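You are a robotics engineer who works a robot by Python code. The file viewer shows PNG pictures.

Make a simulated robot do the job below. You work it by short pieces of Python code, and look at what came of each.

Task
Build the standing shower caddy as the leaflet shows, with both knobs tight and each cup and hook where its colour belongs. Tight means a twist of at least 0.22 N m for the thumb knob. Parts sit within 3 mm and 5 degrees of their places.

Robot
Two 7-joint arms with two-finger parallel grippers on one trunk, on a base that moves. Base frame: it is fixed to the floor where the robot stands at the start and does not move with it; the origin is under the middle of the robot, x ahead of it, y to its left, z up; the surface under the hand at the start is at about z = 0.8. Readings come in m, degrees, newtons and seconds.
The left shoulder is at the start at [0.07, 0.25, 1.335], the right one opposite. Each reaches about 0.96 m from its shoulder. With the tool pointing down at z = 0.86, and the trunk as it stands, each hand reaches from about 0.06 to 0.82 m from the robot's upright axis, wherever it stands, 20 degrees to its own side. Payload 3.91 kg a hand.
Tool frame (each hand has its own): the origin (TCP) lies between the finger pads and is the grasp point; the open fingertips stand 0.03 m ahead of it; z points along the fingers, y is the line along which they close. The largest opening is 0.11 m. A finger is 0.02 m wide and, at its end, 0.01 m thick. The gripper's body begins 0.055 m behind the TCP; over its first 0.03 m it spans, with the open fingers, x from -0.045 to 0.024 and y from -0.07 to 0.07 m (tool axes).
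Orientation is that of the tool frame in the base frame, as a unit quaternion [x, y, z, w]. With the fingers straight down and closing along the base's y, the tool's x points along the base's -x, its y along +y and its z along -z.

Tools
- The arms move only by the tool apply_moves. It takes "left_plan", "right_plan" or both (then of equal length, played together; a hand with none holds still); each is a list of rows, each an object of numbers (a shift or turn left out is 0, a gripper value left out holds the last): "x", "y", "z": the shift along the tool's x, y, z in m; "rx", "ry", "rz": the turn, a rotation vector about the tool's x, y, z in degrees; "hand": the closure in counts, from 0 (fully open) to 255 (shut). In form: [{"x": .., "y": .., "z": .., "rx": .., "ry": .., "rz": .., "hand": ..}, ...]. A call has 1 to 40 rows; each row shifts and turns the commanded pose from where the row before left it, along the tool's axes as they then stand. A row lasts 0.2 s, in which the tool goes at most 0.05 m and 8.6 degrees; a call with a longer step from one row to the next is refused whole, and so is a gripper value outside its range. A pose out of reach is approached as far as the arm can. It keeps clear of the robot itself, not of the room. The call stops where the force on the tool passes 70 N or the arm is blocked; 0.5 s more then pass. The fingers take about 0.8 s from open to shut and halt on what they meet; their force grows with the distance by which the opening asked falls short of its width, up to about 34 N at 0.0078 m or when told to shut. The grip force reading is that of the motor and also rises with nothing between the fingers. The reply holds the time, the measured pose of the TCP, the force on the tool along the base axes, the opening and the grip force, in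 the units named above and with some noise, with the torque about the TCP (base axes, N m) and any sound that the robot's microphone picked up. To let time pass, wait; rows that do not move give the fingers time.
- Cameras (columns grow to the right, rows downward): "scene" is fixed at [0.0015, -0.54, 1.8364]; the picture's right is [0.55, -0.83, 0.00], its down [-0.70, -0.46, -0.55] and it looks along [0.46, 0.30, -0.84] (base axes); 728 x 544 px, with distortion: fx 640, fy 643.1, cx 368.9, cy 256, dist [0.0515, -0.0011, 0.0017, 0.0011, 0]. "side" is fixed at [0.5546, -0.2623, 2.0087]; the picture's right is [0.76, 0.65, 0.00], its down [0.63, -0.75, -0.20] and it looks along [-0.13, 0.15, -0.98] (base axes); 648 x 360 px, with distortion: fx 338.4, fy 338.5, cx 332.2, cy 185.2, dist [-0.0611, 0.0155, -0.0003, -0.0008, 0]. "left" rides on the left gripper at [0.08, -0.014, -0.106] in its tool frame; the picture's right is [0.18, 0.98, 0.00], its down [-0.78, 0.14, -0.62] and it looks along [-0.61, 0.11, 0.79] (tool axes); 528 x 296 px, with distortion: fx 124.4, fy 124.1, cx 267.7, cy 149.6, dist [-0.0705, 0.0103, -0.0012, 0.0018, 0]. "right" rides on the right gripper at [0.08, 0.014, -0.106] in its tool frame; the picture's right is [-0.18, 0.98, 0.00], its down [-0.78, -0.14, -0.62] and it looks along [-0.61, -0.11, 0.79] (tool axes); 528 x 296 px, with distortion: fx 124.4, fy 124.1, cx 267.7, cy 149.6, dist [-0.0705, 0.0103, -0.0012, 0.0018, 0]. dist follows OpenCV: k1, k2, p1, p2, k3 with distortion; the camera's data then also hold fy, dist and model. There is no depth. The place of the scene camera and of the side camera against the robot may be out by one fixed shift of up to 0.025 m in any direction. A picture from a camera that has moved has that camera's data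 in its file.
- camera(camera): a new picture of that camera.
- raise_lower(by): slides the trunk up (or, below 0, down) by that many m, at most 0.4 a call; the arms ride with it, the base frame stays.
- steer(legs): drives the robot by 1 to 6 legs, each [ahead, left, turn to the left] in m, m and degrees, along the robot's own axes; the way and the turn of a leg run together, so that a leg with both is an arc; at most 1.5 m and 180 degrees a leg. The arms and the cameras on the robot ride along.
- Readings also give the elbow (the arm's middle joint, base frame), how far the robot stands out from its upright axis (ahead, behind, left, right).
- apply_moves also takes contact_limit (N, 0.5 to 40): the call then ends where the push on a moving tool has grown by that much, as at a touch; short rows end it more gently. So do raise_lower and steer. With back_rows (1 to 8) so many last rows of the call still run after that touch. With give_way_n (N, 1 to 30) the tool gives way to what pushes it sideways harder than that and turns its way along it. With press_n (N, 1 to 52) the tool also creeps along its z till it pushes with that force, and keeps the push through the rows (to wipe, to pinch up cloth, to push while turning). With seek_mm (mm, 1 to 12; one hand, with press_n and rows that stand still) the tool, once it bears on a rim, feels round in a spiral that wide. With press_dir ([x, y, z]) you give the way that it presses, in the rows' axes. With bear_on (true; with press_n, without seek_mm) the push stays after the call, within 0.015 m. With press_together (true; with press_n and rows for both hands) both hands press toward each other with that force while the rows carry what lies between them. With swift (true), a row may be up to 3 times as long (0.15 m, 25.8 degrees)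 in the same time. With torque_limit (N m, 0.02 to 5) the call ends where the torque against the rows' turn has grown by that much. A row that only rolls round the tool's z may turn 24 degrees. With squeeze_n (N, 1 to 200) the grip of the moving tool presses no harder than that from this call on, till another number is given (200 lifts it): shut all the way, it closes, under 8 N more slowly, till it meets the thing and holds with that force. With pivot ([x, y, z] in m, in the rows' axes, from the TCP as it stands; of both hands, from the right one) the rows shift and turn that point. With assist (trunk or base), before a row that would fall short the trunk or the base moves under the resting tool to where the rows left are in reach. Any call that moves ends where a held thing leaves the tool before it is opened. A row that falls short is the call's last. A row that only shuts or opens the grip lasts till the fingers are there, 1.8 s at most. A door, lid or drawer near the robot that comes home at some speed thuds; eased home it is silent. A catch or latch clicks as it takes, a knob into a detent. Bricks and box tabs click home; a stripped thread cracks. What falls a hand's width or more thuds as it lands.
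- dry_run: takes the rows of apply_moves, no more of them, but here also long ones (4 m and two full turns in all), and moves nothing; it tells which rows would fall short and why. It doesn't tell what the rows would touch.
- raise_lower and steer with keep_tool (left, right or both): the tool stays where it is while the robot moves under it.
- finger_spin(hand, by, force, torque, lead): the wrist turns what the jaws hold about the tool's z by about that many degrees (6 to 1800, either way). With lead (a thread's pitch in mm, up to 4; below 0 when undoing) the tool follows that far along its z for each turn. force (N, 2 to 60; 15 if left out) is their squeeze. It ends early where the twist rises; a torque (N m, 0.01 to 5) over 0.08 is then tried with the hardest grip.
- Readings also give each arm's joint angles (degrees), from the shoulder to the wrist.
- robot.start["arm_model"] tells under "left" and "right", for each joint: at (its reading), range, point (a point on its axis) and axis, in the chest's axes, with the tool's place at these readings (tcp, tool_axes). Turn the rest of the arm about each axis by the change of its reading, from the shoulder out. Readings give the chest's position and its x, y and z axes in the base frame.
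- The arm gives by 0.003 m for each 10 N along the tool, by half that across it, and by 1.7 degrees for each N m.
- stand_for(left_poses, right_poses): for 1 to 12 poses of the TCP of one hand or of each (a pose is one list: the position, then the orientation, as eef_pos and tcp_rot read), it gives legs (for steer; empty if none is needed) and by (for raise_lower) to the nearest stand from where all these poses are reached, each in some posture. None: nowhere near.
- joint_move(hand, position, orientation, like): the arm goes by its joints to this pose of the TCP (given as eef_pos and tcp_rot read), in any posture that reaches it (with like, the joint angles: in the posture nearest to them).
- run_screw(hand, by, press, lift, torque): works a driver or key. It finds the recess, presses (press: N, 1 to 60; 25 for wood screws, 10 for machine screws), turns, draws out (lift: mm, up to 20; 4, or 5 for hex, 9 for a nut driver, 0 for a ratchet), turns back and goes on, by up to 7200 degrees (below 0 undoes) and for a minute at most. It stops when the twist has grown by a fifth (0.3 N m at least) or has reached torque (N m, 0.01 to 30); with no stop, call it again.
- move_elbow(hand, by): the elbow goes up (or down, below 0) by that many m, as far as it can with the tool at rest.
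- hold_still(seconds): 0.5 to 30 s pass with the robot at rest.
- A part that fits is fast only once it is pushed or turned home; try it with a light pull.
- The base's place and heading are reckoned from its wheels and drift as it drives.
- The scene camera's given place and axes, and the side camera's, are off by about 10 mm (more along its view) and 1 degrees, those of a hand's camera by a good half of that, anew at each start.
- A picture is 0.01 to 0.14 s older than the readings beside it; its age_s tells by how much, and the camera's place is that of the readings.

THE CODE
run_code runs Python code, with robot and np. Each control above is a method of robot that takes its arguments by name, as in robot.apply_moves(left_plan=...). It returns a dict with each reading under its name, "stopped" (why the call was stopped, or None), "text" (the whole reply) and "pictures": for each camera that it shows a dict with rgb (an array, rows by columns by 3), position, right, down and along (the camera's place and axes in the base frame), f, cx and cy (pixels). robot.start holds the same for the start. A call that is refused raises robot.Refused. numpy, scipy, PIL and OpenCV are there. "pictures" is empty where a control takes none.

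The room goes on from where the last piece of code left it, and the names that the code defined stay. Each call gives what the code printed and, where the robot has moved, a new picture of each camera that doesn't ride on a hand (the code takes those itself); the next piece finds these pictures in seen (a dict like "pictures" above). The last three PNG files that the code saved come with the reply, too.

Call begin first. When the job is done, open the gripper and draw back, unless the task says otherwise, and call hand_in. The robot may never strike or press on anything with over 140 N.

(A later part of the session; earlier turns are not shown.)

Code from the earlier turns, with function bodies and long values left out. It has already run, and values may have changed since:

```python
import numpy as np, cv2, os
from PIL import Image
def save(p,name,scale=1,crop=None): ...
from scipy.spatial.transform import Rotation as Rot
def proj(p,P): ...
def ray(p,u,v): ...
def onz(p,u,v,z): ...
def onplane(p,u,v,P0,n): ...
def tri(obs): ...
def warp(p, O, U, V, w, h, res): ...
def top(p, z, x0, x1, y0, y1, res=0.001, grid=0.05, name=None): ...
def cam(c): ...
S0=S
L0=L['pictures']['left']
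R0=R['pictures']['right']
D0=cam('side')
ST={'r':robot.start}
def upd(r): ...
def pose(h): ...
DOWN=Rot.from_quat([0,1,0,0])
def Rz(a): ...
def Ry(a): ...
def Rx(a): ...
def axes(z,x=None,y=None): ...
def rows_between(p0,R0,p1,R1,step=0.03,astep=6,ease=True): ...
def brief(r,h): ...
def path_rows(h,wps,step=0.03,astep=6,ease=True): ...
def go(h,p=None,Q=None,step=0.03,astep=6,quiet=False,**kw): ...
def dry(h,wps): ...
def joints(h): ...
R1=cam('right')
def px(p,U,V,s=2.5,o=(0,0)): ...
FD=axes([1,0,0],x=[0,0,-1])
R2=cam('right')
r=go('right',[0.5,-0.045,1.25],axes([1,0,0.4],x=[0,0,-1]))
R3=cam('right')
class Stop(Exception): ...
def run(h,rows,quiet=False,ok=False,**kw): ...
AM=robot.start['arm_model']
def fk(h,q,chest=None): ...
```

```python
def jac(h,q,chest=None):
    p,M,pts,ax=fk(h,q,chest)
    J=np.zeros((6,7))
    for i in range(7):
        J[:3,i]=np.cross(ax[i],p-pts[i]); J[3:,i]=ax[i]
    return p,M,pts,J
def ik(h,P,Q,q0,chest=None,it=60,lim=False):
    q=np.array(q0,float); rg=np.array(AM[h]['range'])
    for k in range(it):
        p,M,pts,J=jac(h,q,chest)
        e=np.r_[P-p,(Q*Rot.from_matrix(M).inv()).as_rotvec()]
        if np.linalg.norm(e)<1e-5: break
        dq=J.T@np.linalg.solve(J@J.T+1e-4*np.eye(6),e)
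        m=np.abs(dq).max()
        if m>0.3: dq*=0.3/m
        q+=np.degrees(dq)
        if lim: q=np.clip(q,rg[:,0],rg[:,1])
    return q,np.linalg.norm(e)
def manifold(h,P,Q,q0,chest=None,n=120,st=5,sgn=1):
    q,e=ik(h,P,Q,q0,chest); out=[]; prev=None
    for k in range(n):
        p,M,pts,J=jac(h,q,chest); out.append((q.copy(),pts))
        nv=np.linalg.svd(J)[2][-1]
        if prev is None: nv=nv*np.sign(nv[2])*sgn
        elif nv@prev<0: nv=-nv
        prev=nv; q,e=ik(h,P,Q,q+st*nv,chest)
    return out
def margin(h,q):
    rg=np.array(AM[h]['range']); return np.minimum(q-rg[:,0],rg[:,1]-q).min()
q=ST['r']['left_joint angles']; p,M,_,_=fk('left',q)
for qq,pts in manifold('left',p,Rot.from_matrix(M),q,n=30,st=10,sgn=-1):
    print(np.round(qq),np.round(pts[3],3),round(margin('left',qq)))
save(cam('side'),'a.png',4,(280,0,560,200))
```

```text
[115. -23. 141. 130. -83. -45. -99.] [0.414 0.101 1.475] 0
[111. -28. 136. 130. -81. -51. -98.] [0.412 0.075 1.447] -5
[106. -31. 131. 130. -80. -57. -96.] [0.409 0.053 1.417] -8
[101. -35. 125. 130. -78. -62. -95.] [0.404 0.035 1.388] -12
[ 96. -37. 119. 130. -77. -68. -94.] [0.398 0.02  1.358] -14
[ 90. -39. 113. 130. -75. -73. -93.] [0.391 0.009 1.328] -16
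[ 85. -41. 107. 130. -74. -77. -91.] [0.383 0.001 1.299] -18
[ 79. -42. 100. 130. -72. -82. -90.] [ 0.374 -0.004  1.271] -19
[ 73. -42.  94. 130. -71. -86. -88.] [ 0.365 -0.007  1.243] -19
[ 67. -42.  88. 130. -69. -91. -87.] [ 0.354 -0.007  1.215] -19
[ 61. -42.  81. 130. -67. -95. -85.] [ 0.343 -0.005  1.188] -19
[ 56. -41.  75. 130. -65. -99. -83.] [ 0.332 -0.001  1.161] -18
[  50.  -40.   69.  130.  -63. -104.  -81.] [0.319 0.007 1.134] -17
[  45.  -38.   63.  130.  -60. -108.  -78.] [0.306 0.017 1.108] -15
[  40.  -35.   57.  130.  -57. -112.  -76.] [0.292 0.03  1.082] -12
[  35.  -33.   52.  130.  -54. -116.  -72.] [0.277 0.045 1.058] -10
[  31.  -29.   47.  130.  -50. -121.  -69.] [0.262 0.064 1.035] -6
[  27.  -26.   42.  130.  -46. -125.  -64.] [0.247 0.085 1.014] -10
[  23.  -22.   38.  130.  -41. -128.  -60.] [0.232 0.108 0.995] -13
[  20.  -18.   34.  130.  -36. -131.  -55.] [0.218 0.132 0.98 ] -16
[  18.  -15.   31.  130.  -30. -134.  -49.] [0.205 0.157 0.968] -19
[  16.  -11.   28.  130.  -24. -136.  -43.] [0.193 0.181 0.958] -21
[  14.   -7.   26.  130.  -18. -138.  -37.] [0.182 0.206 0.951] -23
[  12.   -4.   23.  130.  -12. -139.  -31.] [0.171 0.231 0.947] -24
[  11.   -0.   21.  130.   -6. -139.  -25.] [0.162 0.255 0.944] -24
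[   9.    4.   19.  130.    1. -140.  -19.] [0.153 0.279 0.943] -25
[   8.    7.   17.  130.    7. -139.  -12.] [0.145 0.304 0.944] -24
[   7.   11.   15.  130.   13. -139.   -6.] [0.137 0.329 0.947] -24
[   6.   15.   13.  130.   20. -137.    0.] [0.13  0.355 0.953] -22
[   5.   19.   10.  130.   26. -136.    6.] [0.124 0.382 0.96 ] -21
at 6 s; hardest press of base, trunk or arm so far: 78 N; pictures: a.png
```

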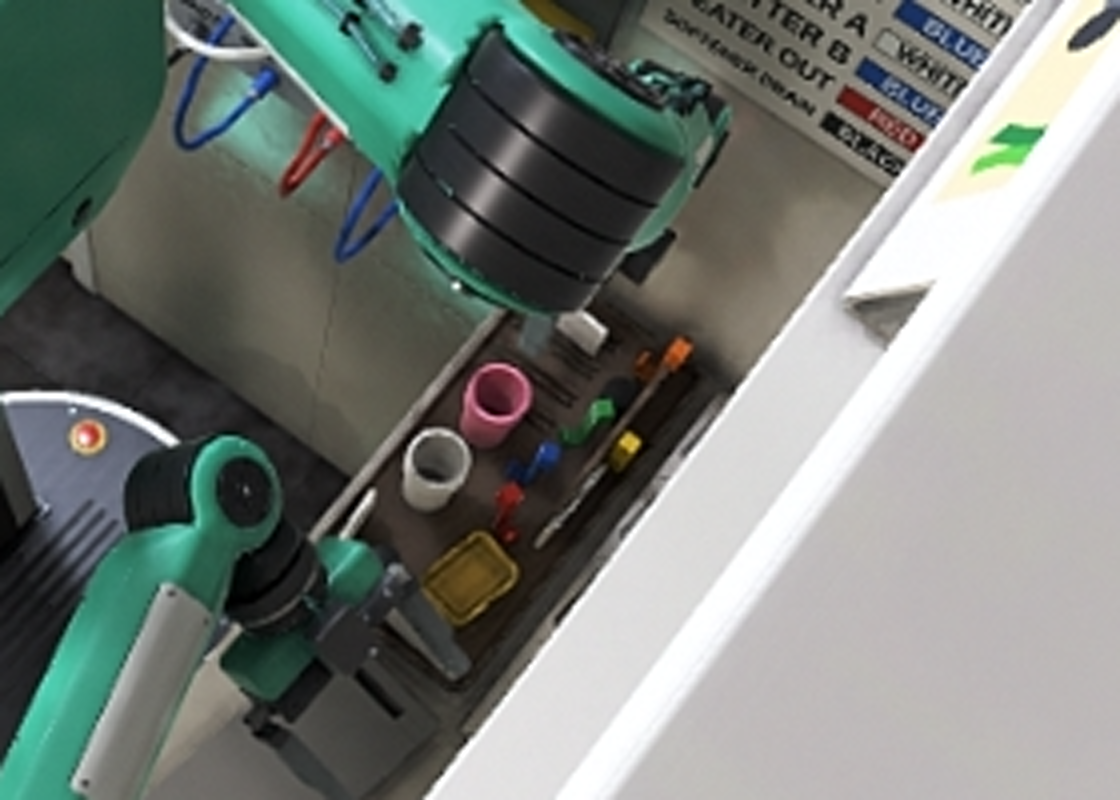

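```python
q=ST['r']['left_joint angles']; p,M,_,_=fk('left',q)
for qq,pts in manifold('left',p,Rot.from_matrix(M),q,n=24,st=10,sgn=1):
    print(np.round(qq),np.round(pts[3],3),round(margin('left',qq)))
for P in ([0.45,0.3,0.95],[0.45,0.2,1.05],[0.5,0.45,0.88]):
    print(P)
    q1,e=ik('left',np.array(P),DOWN,q)
    for qq,pts in manifold('left',np.array(P),DOWN,q1,n=16,st=14,sgn=1):
        print(np.round(qq),np.round(pts[3],3),round(margin('left',qq)))
```

```text
[115. -23. 141. 130. -83. -45. -99.] [0.414 0.101 1.475] 0
[ 118.  -19.  145.  130.  -85.  -39. -100.] [0.413 0.13  1.501] 2
[ 122.  -14.  150.  130.  -86.  -33. -101.] [0.411 0.163 1.525] -3
[ 125.   -8.  154.  130.  -88.  -26. -101.] [0.406 0.199 1.545] -7
[ 127.   -3.  157.  130.  -91.  -19. -101.] [0.399 0.236 1.561] -10
[ 129.    3.  161.  130.  -94.  -13. -101.] [0.39  0.273 1.572] -14
[131.   7. 163. 130. -99.  -8. -98.] [0.382 0.304 1.578] -16
[ 132.   10.  165.  130. -105.   -5.  -92.] [0.376 0.321 1.58 ] -18
[ 132.   11.  166.  130. -112.   -4.  -86.] [0.373 0.331 1.581] -19
[ 132.   12.  166.  130. -119.   -3.  -79.] [0.371 0.336 1.581] -19
[ 132.   13.  166.  130. -126.   -2.  -72.] [0.37  0.34  1.581] -19
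[ 132.   13.  166.  130. -133.   -2.  -65.] [0.369 0.343 1.581] -19
[ 132.   13.  167.  130. -141.   -2.  -58.] [0.369 0.344 1.581] -20
[ 133.   14.  167.  130. -148.   -2.  -51.] [0.368 0.346 1.581] -20
[ 133.   14.  167.  130. -155.   -2.  -44.] [0.368 0.347 1.581] -20
[ 133.   14.  167.  130. -162.   -2.  -37.] [0.367 0.349 1.581] -20
[ 133.   14.  167.  130. -169.   -1.  -30.] [0.367 0.35  1.581] -20
[ 133.   14.  167.  130. -176.   -1.  -23.] [0.366 0.351 1.581] -20
[ 133.   14.  167.  130. -183.   -1.  -16.] [0.366 0.352 1.581] -20
[ 133.   15.  167.  130. -190.   -1.   -9.] [0.366 0.353 1.581] -26
[ 133.   15.  167.  130. -197.   -2.   -2.] [0.365 0.354 1.581] -33
[ 133.   15.  167.  130. -205.   -2.    5.] [0.365 0.355 1.581] -41
[ 133.   15.  168.  130. -212.   -2.   12.] [0.364 0.357 1.581] -48
[ 133.   15.  168.  130. -219.   -2.   19.] [0.364 0.358 1.581] -55
[0.45, 0.3, 0.95]
[108. -28. 148. 118. -80. -40. -86.] [0.415 0.069 1.427] -5
[112. -21. 155. 118. -83. -31. -88.] [0.425 0.111 1.458] -8
[115. -14. 162. 118. -86. -23. -90.] [0.43  0.159 1.482] -15
[117.  -6. 167. 118. -89. -14. -91.] [0.432 0.212 1.499] -20
[119.   1. 172. 118. -95.  -6. -90.] [0.43  0.258 1.508] -25
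[ 119.    4.  174.  118. -103.   -3.  -84.] [0.428 0.278 1.509] -27
[ 119.    5.  175.  118. -113.   -2.  -74.] [0.427 0.286 1.51 ] -28
[ 119.    6.  176.  118. -123.   -1.  -65.] [0.427 0.29  1.51 ] -29
[ 119.    6.  176.  118. -133.   -1.  -55.] [0.426 0.292 1.51 ] -29
[ 119.    6.  176.  118. -142.   -1.  -45.] [0.426 0.293 1.51 ] -29
[ 119.    6.  176.  118. -152.   -1.  -35.] [0.426 0.294 1.51 ] -29
[ 119.    7.  176.  118. -162.   -1.  -25.] [0.426 0.295 1.51 ] -29
[ 119.    7.  176.  118. -172.   -1.  -15.] [0.426 0.296 1.51 ] -29
[ 119.    7.  176.  118. -182.   -1.   -6.] [0.426 0.297 1.51 ] -29
[ 119.    7.  176.  118. -192.   -1.    4.] [0.425 0.298 1.51 ] -29
[ 119.    7.  176.  118. -202.   -1.   14.] [0.425 0.299 1.51 ] -38
[0.45, 0.2, 1.05]
[127. -45. 155. 124. -94. -47. -63.] [ 0.308 -0.031  1.493] -22
[131. -39. 162. 124. -98. -39. -62.] [0.321 0.003 1.526] -16
[ 133.  -31.  168.  124. -104.  -31.  -59.] [0.333 0.043 1.555] -21
[ 134.  -25.  173.  124. -111.  -24.  -54.] [0.343 0.082 1.575] -26
[ 135.  -20.  176.  124. -119.  -19.  -48.] [0.35  0.115 1.587] -29
[ 135.  -16.  179.  124. -129.  -16.  -40.] [0.355 0.141 1.593] -32
[ 135.  -13.  180.  124. -139.  -13.  -31.] [0.358 0.16  1.597] -33
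[ 135.  -10.  182.  124. -149.  -12.  -22.] [0.36  0.175 1.599] -35
[ 135.   -8.  183.  124. -159.  -11.  -12.] [0.362 0.188 1.6  ] -36
[ 135.   -7.  184.  124. -169.  -10.   -3.] [0.364 0.199 1.6  ] -37
[ 135.   -5.  185.  124. -179.  -10.    7.] [0.365 0.21  1.601] -38
[ 135.   -4.  186.  124. -189.  -10.   16.] [0.367 0.221 1.6  ] -39
[ 135.   -2.  187.  124. -200.  -11.   26.] [0.368 0.232 1.6  ] -40
[ 134.   -0.  188.  124. -210.  -12.   35.] [0.369 0.244 1.599] -46
[ 134.    2.  190.  124. -220.  -13.   44.] [0.371 0.259 1.597] -56
[ 133.    5.  191.  124. -230.  -15.   53.] [0.372 0.278 1.594] -66
[0.5, 0.45, 0.88]
[ 94.  -8. 139.  96. -89. -42. -87.] [0.467 0.205 1.346] 8
[ 98.  -3. 146.  96. -95. -34. -87.] [0.468 0.241 1.374] 1
[ 102.    3.  152.   96. -103.  -28.  -84.] [0.464 0.278 1.396] -5
[ 104.    8.  157.   96. -112.  -22.  -80.] [0.457 0.311 1.411] -10
[ 105.   12.  161.   96. -121.  -18.  -74.] [0.45  0.338 1.42 ] -14
[ 107.   15.  164.   96. -132.  -15.  -66.] [0.443 0.358 1.424] -17
[ 107.   18.  166.   96. -142.  -13.  -58.] [0.438 0.374 1.427] -19
[ 108.   20.  168.   96. -153.  -12.  -49.] [0.433 0.386 1.429] -21
[ 108.   21.  170.   96. -163.  -11.  -40.] [0.428 0.397 1.43 ] -23
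[ 108.   23.  171.   96. -173.  -11.  -31.] [0.424 0.407 1.43 ] -24
[ 109.   25.  173.   96. -184.  -11.  -22.] [0.419 0.416 1.43 ] -26
[ 109.   26.  174.   96. -194.  -11.  -13.] [0.415 0.426 1.43 ] -30
[ 109.   28.  176.   96. -205.  -11.   -4.] [0.41  0.436 1.429] -41
[ 109.   30.  178.   96. -215.  -12.    5.] [0.403 0.447 1.428] -51
[ 109.   32.  180.   96. -225.  -14.   14.] [0.396 0.461 1.425] -61
[ 109.   35.  183.   96. -236.  -17.   22.] [0.385 0.478 1.421] -72
at 6 s; hardest press of base, trunk or arm so far: 78 N; pictures: none, as the robot has not moved
```

```python
D1=cam('side')
top(D1,0.0,-1.3,0.9,-1.7,0.9,0.0025,grid=0.2,name='a.png')
top(D1,0.85,-0.9,0.9,-1.3,0.7,0.002,grid=0.2,name='b.png')
S1=cam('scene')
top(S1,0.0,-0.5,0.9,-1.5,0.7,0.002,grid=0.2,name='c.png')
```

```text
at 6 s; hardest press of base, trunk or arm so far: 78 N; pictures: a.png, b.png, c.png
```

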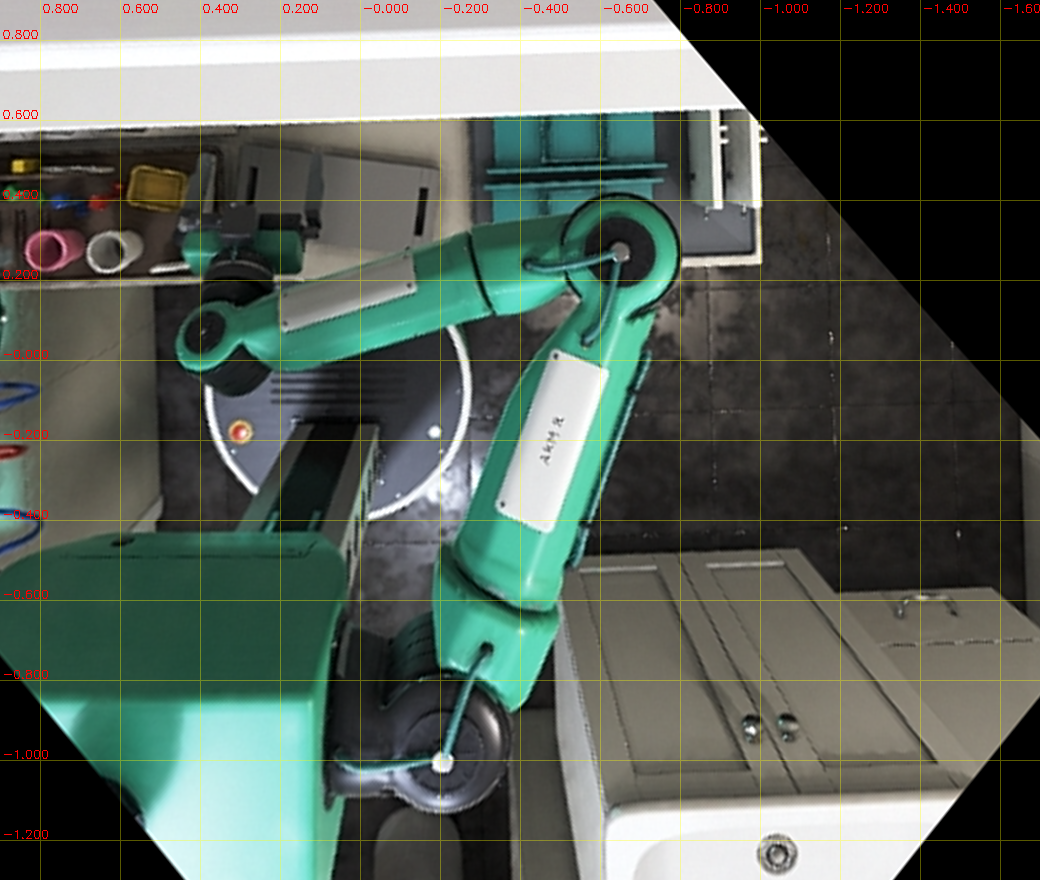

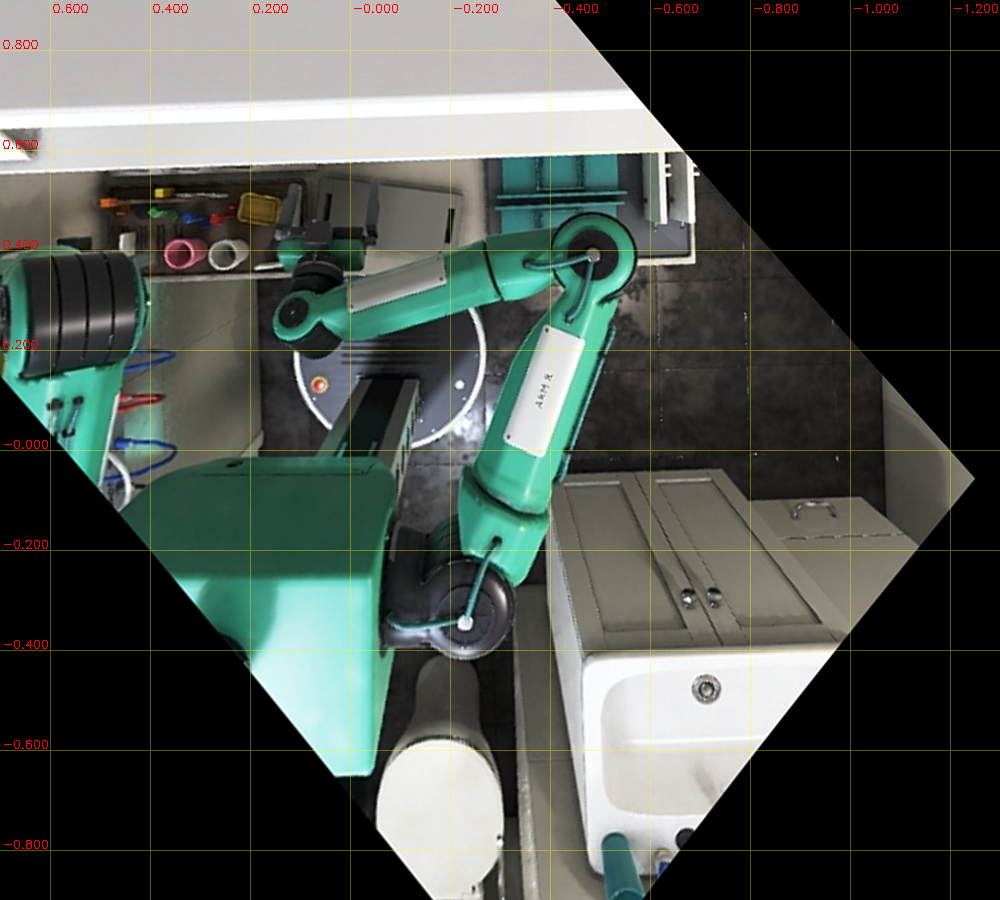

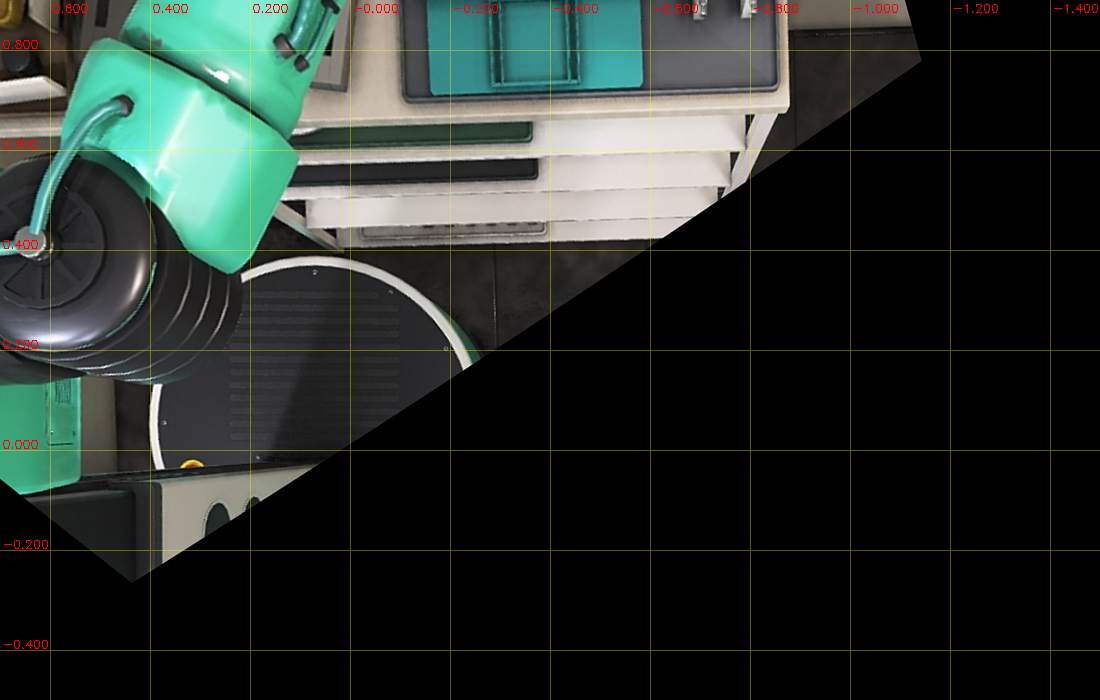

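```python
def other(r,h='left'):
    upd(r); brief(r,h); print(r['robot x, y, heading'],r['chest position'],r['stands out']); joints('left'); joints('right')
    if r['stopped'] or 'leant' in r['text']: raise Stop(str(r['stopped']))
    return r
other(robot.move_elbow(hand='left',by=0.02))
other(robot.steer(legs=[[-0.04,-0.3,0]]))
```

```text
left t 6.7 p [0.3997 0.3628 1.0208] z [-0.002  0.    -1.   ] x [-1.     0.002  0.002] F [0.7, 0.2, 0.7] T [0.0, 0.05, -0.02] w 0.1101 g 0.0 stop: None
   >> hardest press of base, trunk or arm so far: 78 N | stops so far: 2
[0.0034, -0.0012, -0.3] [0.0061, -0.0002, 1.3324] [0.529, 0.29, 0.433, 0.473]
left [116.7, -21.1, 143.2, 129.7, -83.7, -42.0, -99.3] elbow [0.4122, 0.1191, 1.4885]
right [85.8, 25.0, -101.0, 132.1, -151.6, 99.8, -73.1] elbow [0.4408, -0.4004, 1.298]
left t 9.2 p [0.3586 0.0592 1.0226] z [-0.002  0.002 -1.   ] x [-1.     0.002  0.002] F [0.1, -0.1, -0.3] T [0.0, 0.03, -0.01] w 0.1101 g 0.0 stop: None
   >> hardest press of base, trunk or arm so far: 78 N | stops so far: 2
[-0.041, -0.3009, -0.0] [-0.0371, -0.304, 1.3327] [0.529, 0.29, 0.432, 0.475]
left [116.7, -21.1, 143.2, 129.7, -83.7, -42.0, -99.3] elbow [0.3728, -0.1866, 1.4865]
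right [85.8, 25.0, -101.0, 132.1, -151.6, 99.8, -73.1] elbow [0.3937, -0.7024, 1.3005]
at 9 s; hardest press of base, trunk or arm so far: 78 N; pictures: scene, side
```

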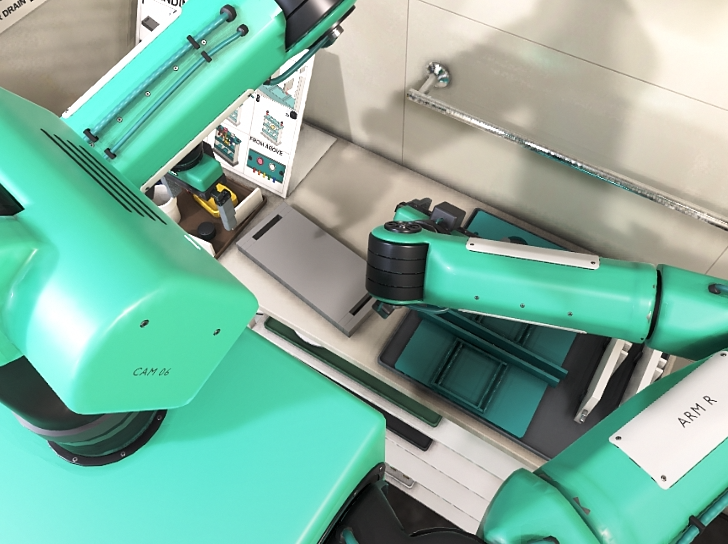

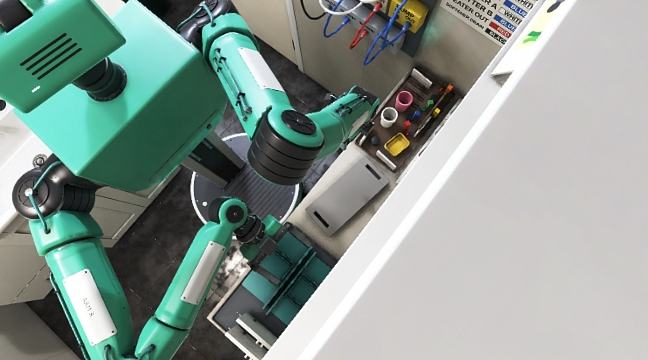

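```python
az=np.radians(38); pit=np.radians(62)
zt=np.array([np.cos(az)*np.cos(pit),np.sin(az)*np.cos(pit),-np.sin(pit)])
Qs=axes(zt,x=[-np.cos(az),-np.sin(az),0])
Ps=np.array([0.41,0.235,1.24])+0.19*zt
print(Ps)
q=ST['r']['left_joint angles']; q1,e=ik('left',Ps,Qs,q)
MF=manifold('left',Ps,Qs,q1,n=45,st=10,sgn=-1)
for qq,pts in MF: print(np.round(qq),np.round(pts[3],3),round(margin('left',qq)))
dry('left',[(Ps,Qs)])
```

```text
[0.4803 0.2899 1.0722]
[115.   0. 130. 107. -68. -36. -84.] [ 0.397 -0.04   1.488] 17
[110.  -3. 125. 107. -67. -42. -80.] [ 0.407 -0.063  1.461] 20
[105.  -6. 121. 107. -65. -47. -76.] [ 0.415 -0.083  1.43 ] 17
[101.  -9. 115. 107. -64. -52. -73.] [ 0.42  -0.1    1.398] 14
[ 96. -11. 110. 107. -62. -58. -70.] [ 0.423 -0.114  1.365] 12
[ 90. -13. 105. 107. -59. -63. -67.] [ 0.422 -0.124  1.331] 10
[ 85. -14.  99. 107. -57. -67. -63.] [ 0.419 -0.131  1.296] 9
[ 80. -14.  94. 107. -55. -72. -60.] [ 0.413 -0.135  1.262] 9
[ 74. -14.  88. 107. -52. -77. -56.] [ 0.405 -0.135  1.228] 9
[ 69. -14.  82. 107. -49. -81. -53.] [ 0.395 -0.132  1.195] 9
[ 64. -13.  77. 107. -46. -85. -49.] [ 0.383 -0.126  1.163] 10
[ 59. -12.  72. 107. -42. -89. -45.] [ 0.368 -0.117  1.132] 11
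[ 54. -10.  67. 107. -38. -92. -41.] [ 0.352 -0.105  1.104] 13
[ 49.  -8.  62. 107. -34. -96. -36.] [ 0.335 -0.09   1.078] 15
[ 44.  -5.  57. 107. -30. -99. -31.] [ 0.315 -0.072  1.055] 16
[  40.   -2.   52.  107.  -26. -101.  -26.] [ 0.295 -0.052  1.035] 14
[  36.    1.   48.  107.  -21. -104.  -21.] [ 0.275 -0.03   1.019] 11
[  32.    5.   44.  107.  -16. -105.  -16.] [ 0.253 -0.006  1.006] 10
[  29.    9.   40.  107.  -11. -107.  -10.] [0.232 0.019 0.997] 8
[  26.   13.   37.  107.   -5. -107.   -5.] [0.211 0.046 0.991] 8
[  23.   17.   34.  107.    0. -108.    1.] [0.19  0.073 0.99 ] 7
[  20.   21.   30.  107.    5. -107.    7.] [0.17  0.1   0.992] 8
[  17.   26.   27.  107.   11. -107.   13.] [0.15  0.128 0.998] 8
[  15.   30.   24.  107.   16. -105.   18.] [0.132 0.156 1.009] 10
[  12.   35.   21.  107.   21. -103.   24.] [0.114 0.183 1.023] 12
[  10.   40.   18.  107.   26. -101.   29.] [0.098 0.21  1.041] 14
[  8.  46.  15. 107.  31. -98.  35.] [0.084 0.236 1.063] 17
[  6.  51.  12. 107.  35. -95.  40.] [0.073 0.26  1.089] 20
[  4.  57.   9. 107.  40. -91.  45.] [0.063 0.282 1.119] 24
[  2.  62.   6. 107.  44. -87.  49.] [0.056 0.301 1.151] 28
[  2.  68.   2. 107.  47. -83.  53.] [0.053 0.317 1.185] 32
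[  2.  74.  -3. 107.  51. -78.  57.] [0.052 0.329 1.22 ] 37
[  4.  78.  -9. 107.  53. -74.  61.] [0.054 0.337 1.251] 37
[  8.  82. -15. 107.  55. -71.  63.] [0.056 0.341 1.274] 37
[ 13.  84. -23. 107.  56. -69.  64.] [0.059 0.343 1.288] 37
[ 20.  85. -30. 107.  57. -68.  65.] [0.06  0.343 1.297] 37
[ 26.  86. -37. 107.  57. -67.  66.] [0.062 0.344 1.303] 37
[ 33.  86. -45. 107.  58. -67.  66.] [0.062 0.344 1.308] 37
[ 40.  87. -52. 107.  58. -66.  67.] [0.063 0.344 1.312] 37
[ 47.  87. -59. 107.  58. -66.  67.] [0.064 0.344 1.315] 37
[ 54.  87. -67. 107.  58. -65.  67.] [0.065 0.344 1.317] 37
[ 60.  87. -74. 107.  58. -65.  67.] [0.065 0.344 1.32 ] 37
[ 67.  87. -81. 107.  59. -65.  68.] [0.066 0.344 1.322] 37
[ 74.  87. -88. 107.  59. -64.  68.] [0.066 0.344 1.324] 37
[ 81.  87. -95. 107.  59. -64.  68.] [0.067 0.344 1.326] 37
every row is in reach
at 9 s; hardest press of base, trunk or arm so far: 78 N; pictures: scene, side
```

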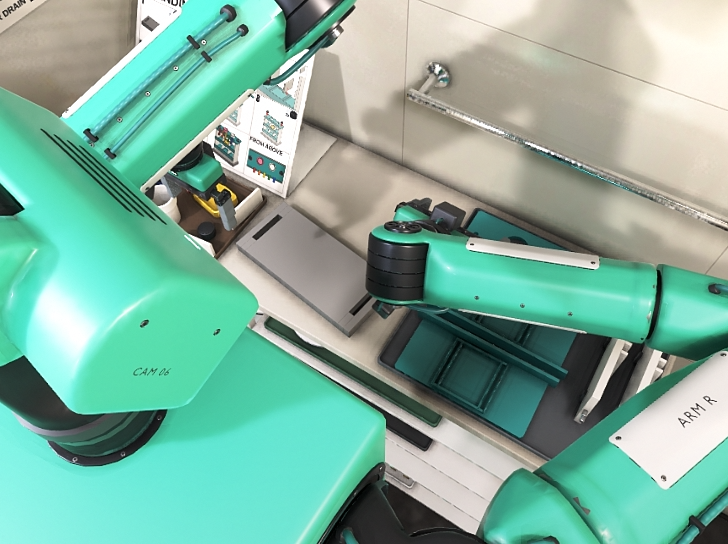

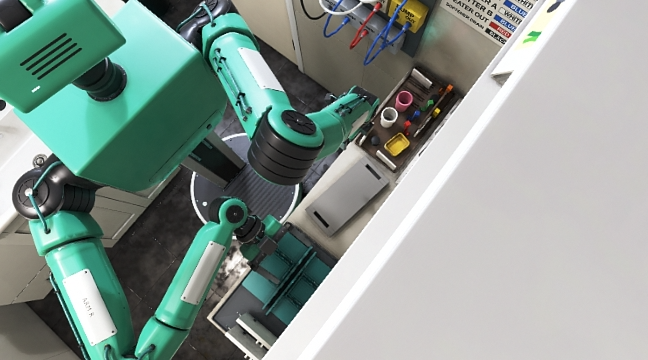

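```python
L1=cam('left'); D2=cam('side')
print('panel corner',tri([px(L0,853,160),(D2,414,55)]), 'yellow',tri([px(L0,1033,133),(D2,417,31)]))
go('left',Ps,Qs); joints('left')
def jm(h,P,Q,like):
    r=robot.joint_move(hand=h,position=[float(v) for v in P],orientation=[float(v) for v in Q.as_quat()],like=[float(v) for v in like])
    upd(r); brief(r,h); joints(h)
    if r['stopped'] or 'leant' in r['text']: raise Stop(str(r['stopped']))
    return r
qc=np.array(ST['r']['left_joint angles']); i0=int(np.argmin([np.linalg.norm(qq-qc) for qq,_ in MF])); print(i0)
for i in range(i0+4,23,4):
    jm('left',Ps,Qs,MF[i][0])
L2=cam('left'); save(L2,'l.png',2.5)
```

```text
panel corner (array([0.3128, 0.4755, 0.8867]), [[2.2, 6.2], [-2.9, 0.5]]) yellow (array([0.2691, 0.5642, 0.9001]), [[-0.8, 0.7], [-0.2, -0.2]])
left t 12.5 p [0.4796 0.2907 1.072 ] z [ 0.367  0.284 -0.886] x [-0.699 -0.544 -0.464] F [0.1, 0.3, 0.4] T [0.0, -0.01, 0.0] w 0.1101 g 0.0 stop: None
   >> left joints allow a turn about the tool's z of: [230.0, -280.0] | hardest press of base, trunk or arm so far: 78 N | stops so far: 2
left [113.0, -2.1, 127.3, 108.9, -67.1, -39.7, -82.8] elbow [0.4037, -0.0506, 1.4751]
1
left t 14.2 p [0.4796 0.2887 1.0715] z [ 0.367  0.289 -0.884] x [-0.696 -0.546 -0.467] F [0.7, 0.7, 0.0] T [-0.01, 0.03, -0.02] w 0.1101 g 0.1 stop: None
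   >> hardest press of base, trunk or arm so far: 78 N | stops so far: 2
left [89.5, -13.5, 102.9, 109.0, -59.2, -64.6, -66.5] elbow [0.428, -0.1284, 1.3204]
left t 16.3 p [0.4804 0.2899 1.0729] z [ 0.368  0.294 -0.882] x [-0.694 -0.544 -0.471] F [-0.7, 0.9, -0.6] T [-0.02, -0.01, 0.01] w 0.1101 g 0.1 stop: None
   >> hardest press of base, trunk or arm so far: 78 N | stops so far: 2
left [69.3, -14.5, 82.9, 108.8, -48.8, -80.8, -53.7] elbow [0.3974, -0.1358, 1.198]
left t 17.6 p [0.48   0.2903 1.0726] z [ 0.366  0.286 -0.886] x [-0.699 -0.544 -0.464] F [-0.2, 0.1, 0.2] T [0.02, 0.01, 0.03] w 0.1101 g 0.1 stop: None
   >> hardest press of base, trunk or arm so far: 78 N | stops so far: 2
left [52.2, -9.3, 65.1, 108.7, -37.2, -94.4, -40.2] elbow [0.3493, -0.1032, 1.0964]
left t 17.9 p [0.4801 0.2903 1.0728] z [ 0.37   0.285 -0.884] x [-0.698 -0.543 -0.467] F [0.4, 0.3, 0.3] T [-0.02, 0.01, -0.02] w 0.1101 g 0.1 stop: None
   >> hardest press of base, trunk or arm so far: 78 N | stops so far: 2
left [52.3, -9.3, 65.2, 108.7, -37.2, -94.4, -40.3] elbow [0.3493, -0.1032, 1.0964]
left t 21.7 p [0.4799 0.2901 1.0731] z [ 0.372  0.289 -0.882] x [-0.693 -0.545 -0.471] F [0.2, 0.6, -0.7] T [0.01, 0.01, 0.03] w 0.1101 g 0.0 stop: None
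   >> hardest press of base, trunk or arm so far: 78 N | stops so far: 2
left [4.0, 53.0, 12.1, 108.9, 37.0, -94.1, 42.0] elbow [0.0672, 0.2687, 1.0987]
at 22 s; hardest press of base, trunk or arm so far: 78 N; pictures: scene, side, l.png
```

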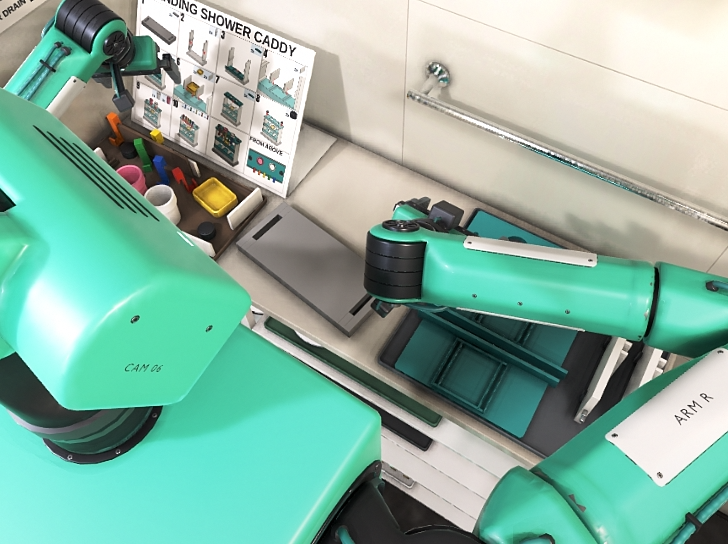

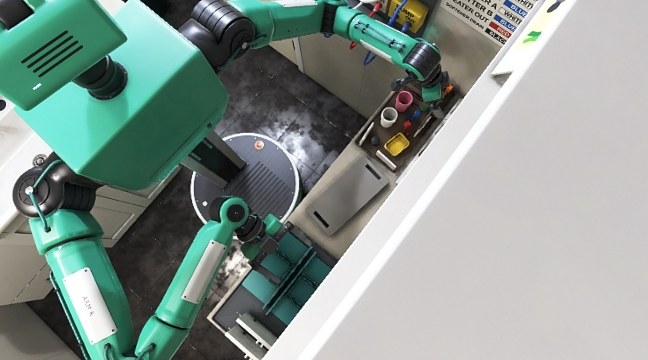

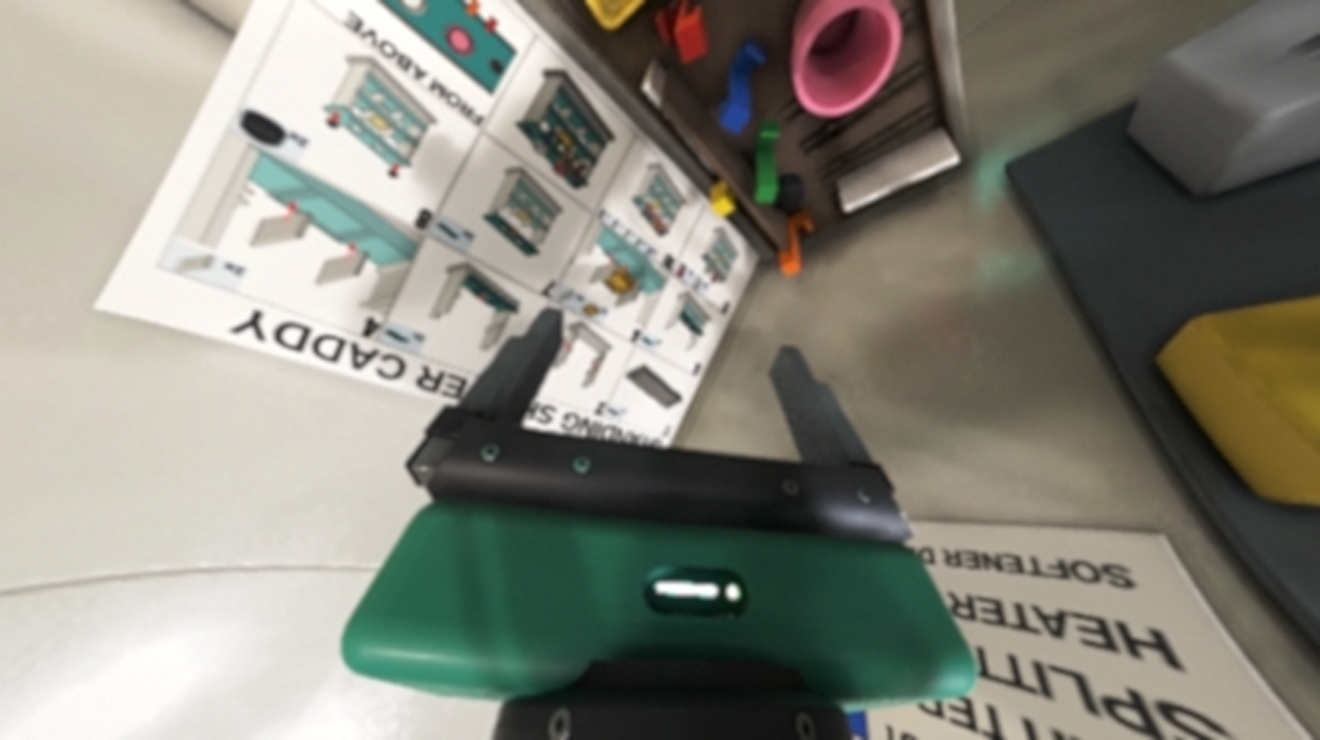

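```python
LB=np.array([0.5516,0,0.805]); LU=np.array([0.7083-0.5516,0,1.057-0.805]); LU/=np.linalg.norm(LU); LN=np.array([-LU[2],0,LU[0]])
QL=axes(-LN,x=-LU)
def lp(s,y,d=0.06): return LB+LU*s+LN*d+[0,y,0]
dry('left',[(lp(0.22,0.28,0.1),QL),(lp(0.22,0.14),QL),(lp(0.22,0.40),QL)])
def leaf(p,s0=0,s1=0.3,y0=0.06,y1=0.5,res=0.0003):
    return warp(p,LB+LU*s1+[0,y1,0],[0,-1,0],-LU,y1-y0,s1-s0,res)
go('left',lp(0.22,0.28,0.1),QL); joints('left')
LP=[cam('left')]
save(LP[0],'l.png',2.5); Image.fromarray(leaf(LP[0])).save('a.png')
```

```text
every row is in reach
left t 24.4 p [0.5824 0.2813 1.0442] z [ 0.847  0.    -0.531] x [-0.531  0.    -0.847] F [-0.4, 0.8, -0.2] T [0.0, 0.0, 0.02] w 0.1101 g 0.0 stop: None
   >> left joints allow a turn about the tool's z of: [230.0, -310.0] | hardest press of base, trunk or arm so far: 78 N | stops so far: 2
left [0.9, 50.5, 9.2, 96.4, 51.8, -44.0, -1.2] elbow [0.057, 0.258, 1.0812]
at 24 s; hardest press of base, trunk or arm so far: 78 N; pictures: scene, side, l.png, a.png
```

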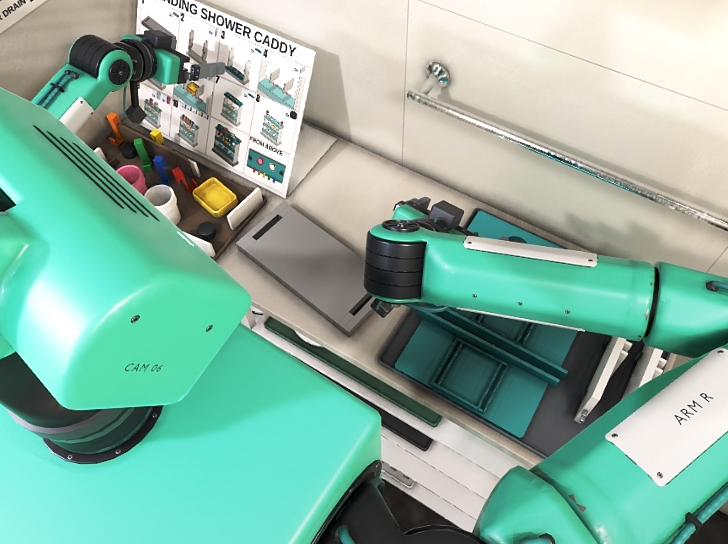

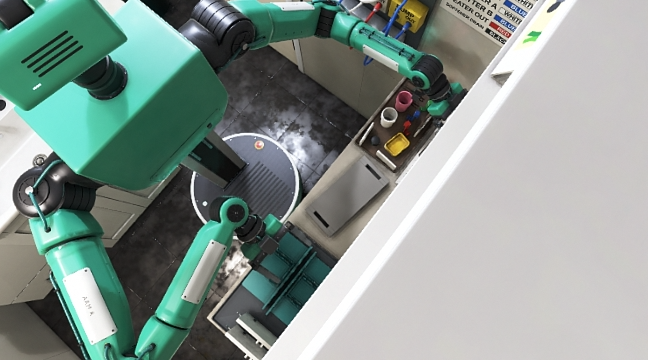

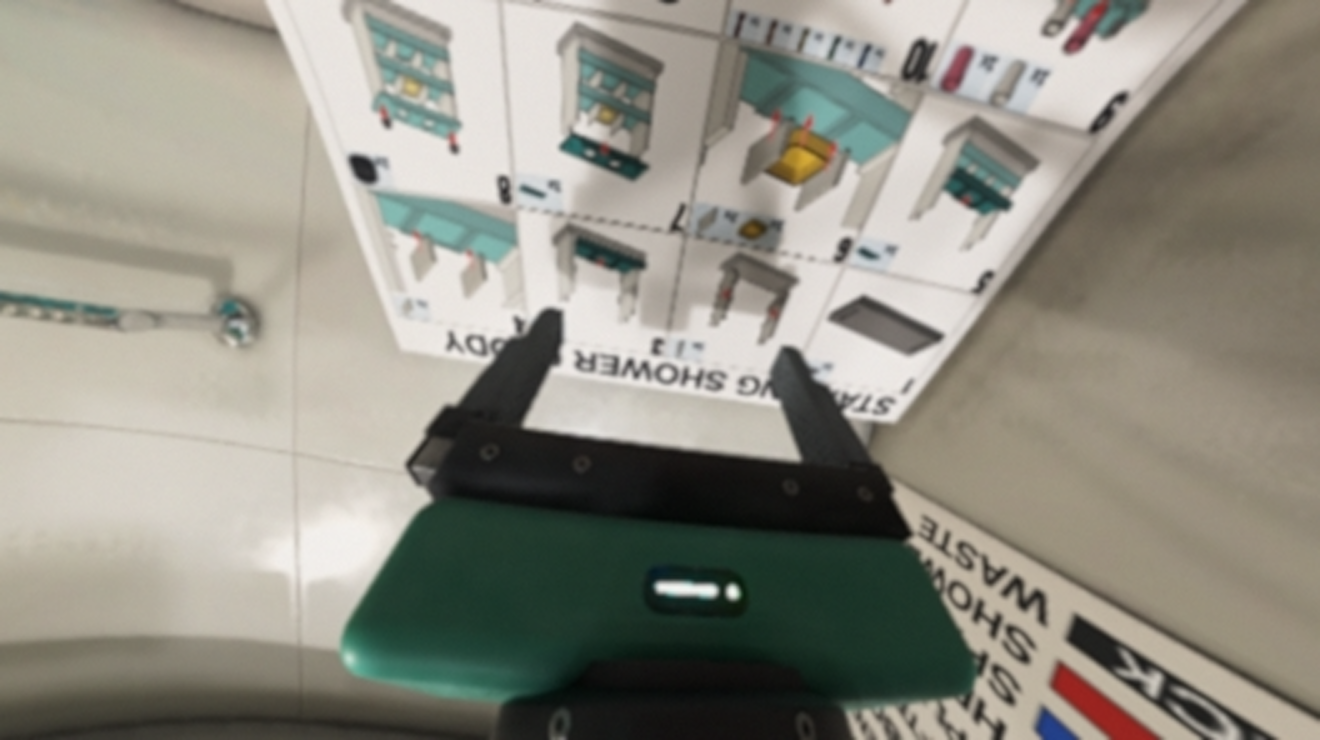

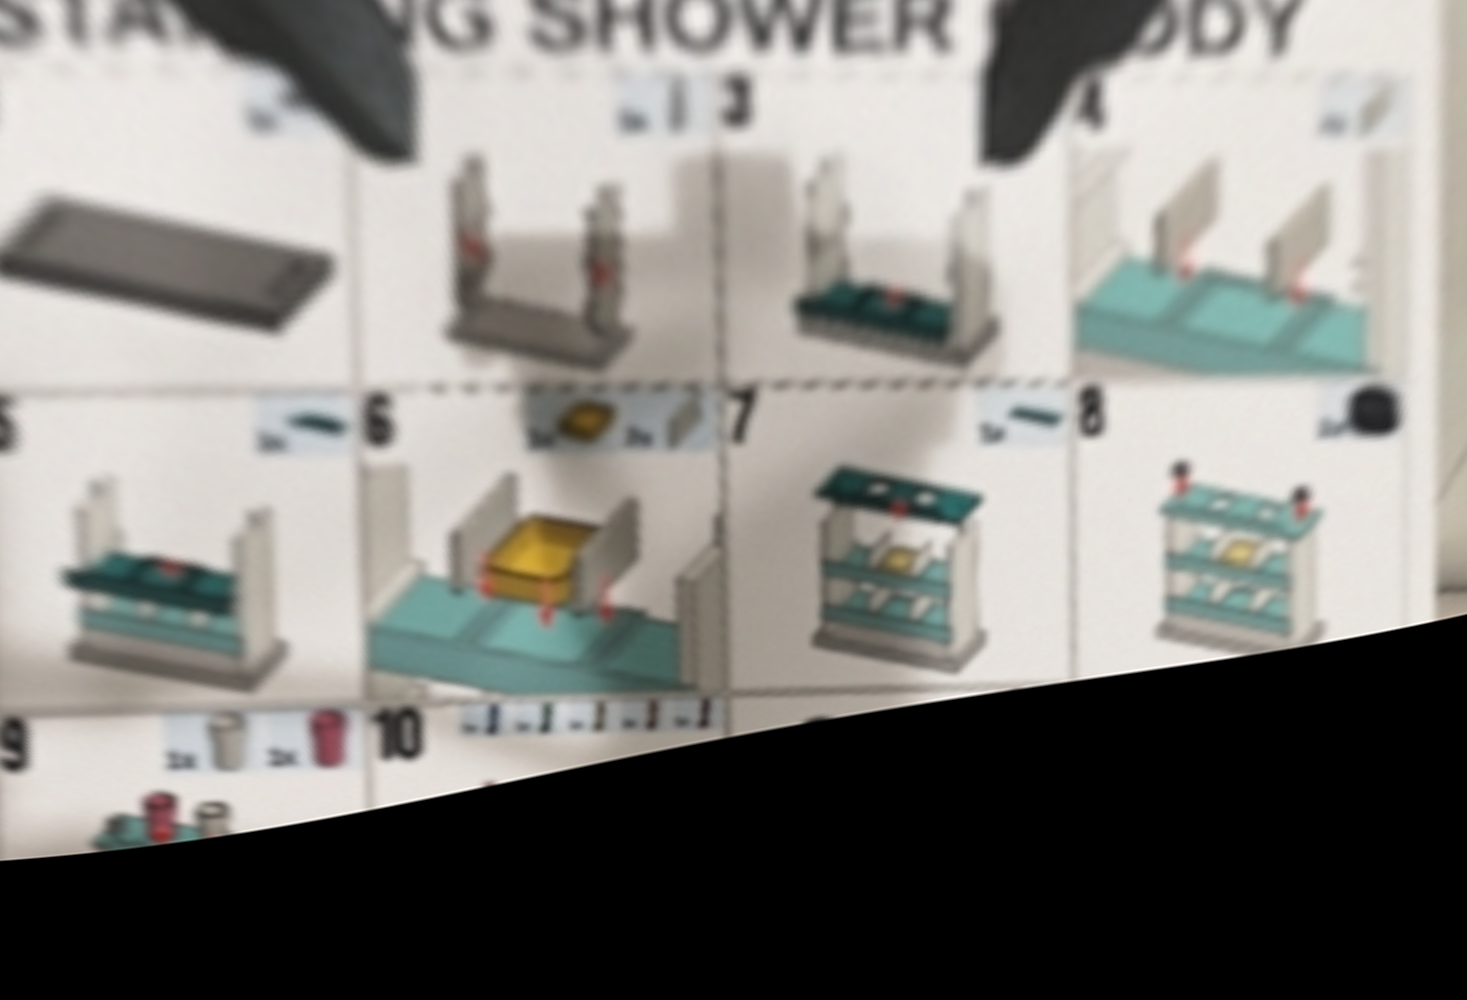

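```python
def avgcam(c,n=4):
    ps=[cam(c) for _ in range(n)]; p=dict(ps[-1]); p['rgb']=np.mean([q['rgb'].astype(float) for q in ps],0).round().astype(np.uint8)
    for k in ['position','right','down','along']: p[k]=np.mean([q[k] for q in ps],0)
    return p
def sharp(im,s=3,a=1.2):
    f=im.astype(np.float32); return np.clip(f+a*(f-cv2.GaussianBlur(f,(0,0),s)),0,255).astype(np.uint8)
CL={}
for s,y in [(0.28,0.36),(0.28,0.25),(0.28,0.14),(0.19,0.14),(0.19,0.25),(0.19,0.36)]:
    go('left',lp(s,y,0.052),QL,quiet=True); CL[(s,y)]=avgcam('left')
joints('left'); brief(ST['r'],'left')
def cell(p,s0,s1,y0,y1): return sharp(leaf(p,s0,s1,y0,y1,0.00016),8,1.0)
Image.fromarray(np.hstack([cell(CL[(0.28,0.36)],0.18,0.29,0.27,0.40),cell(CL[(0.28,0.25)],0.18,0.29,0.17,0.30)])).save('a.png')
Image.fromarray(np.hstack([cell(CL[(0.28,0.14)],0.18,0.29,0.06,0.19),cell(CL[(0.19,0.36)],0.085,0.195,0.38,0.51)])).save('b.png')
Image.fromarray(np.hstack([cell(CL[(0.19,0.36)],0.085,0.195,0.27,0.40),cell(CL[(0.19,0.25)],0.085,0.195,0.17,0.30)])).save('c.png')
```

```text
left [8.0, 56.9, -2.9, 77.0, 71.4, -31.4, -17.7] elbow [0.0815, 0.2838, 1.1202]
left t 33.9 p [0.6074 0.3599 0.9933] z [ 0.847  0.002 -0.531] x [-0.531  0.001 -0.847] F [0.1, -0.9, 0.0] T [0.02, 0.01, 0.01] w 0.1101 g 0.0 stop: None
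   >> left joints allow a turn about the tool's z of: [160.0, -300.0] | hardest press of base, trunk or arm so far: 78 N | stops so far: 2
Traceback (most recent call last):
  File "code14", line 14, in <module>
    Image.fromarray(np.hstack([cell(CL[(0.28,0.14)],0.18,0.29,0.06,0.19),cell(CL[(0.19,0.36)],0.085,0.195,0.38,0.51)])).save('b.png')
                    ~~~~~~~~~^^^^^^^^^^^^^^^^^^^^^^^^^^^^^^^^^^^^^^^^^^^^^^^^^^^^^^^^^^^^^^^^^^^^^^^^^^^^^^^^^^^^^^^^^
ValueError: all the input array dimensions except for the concatenation axis must match exactly, but along dimension 0, the array at index 0 has size 687 and the array at index 1 has size 688
at 34 s; hardest press of base, trunk or arm so far: 78 N; pictures: scene, side, a.png
```

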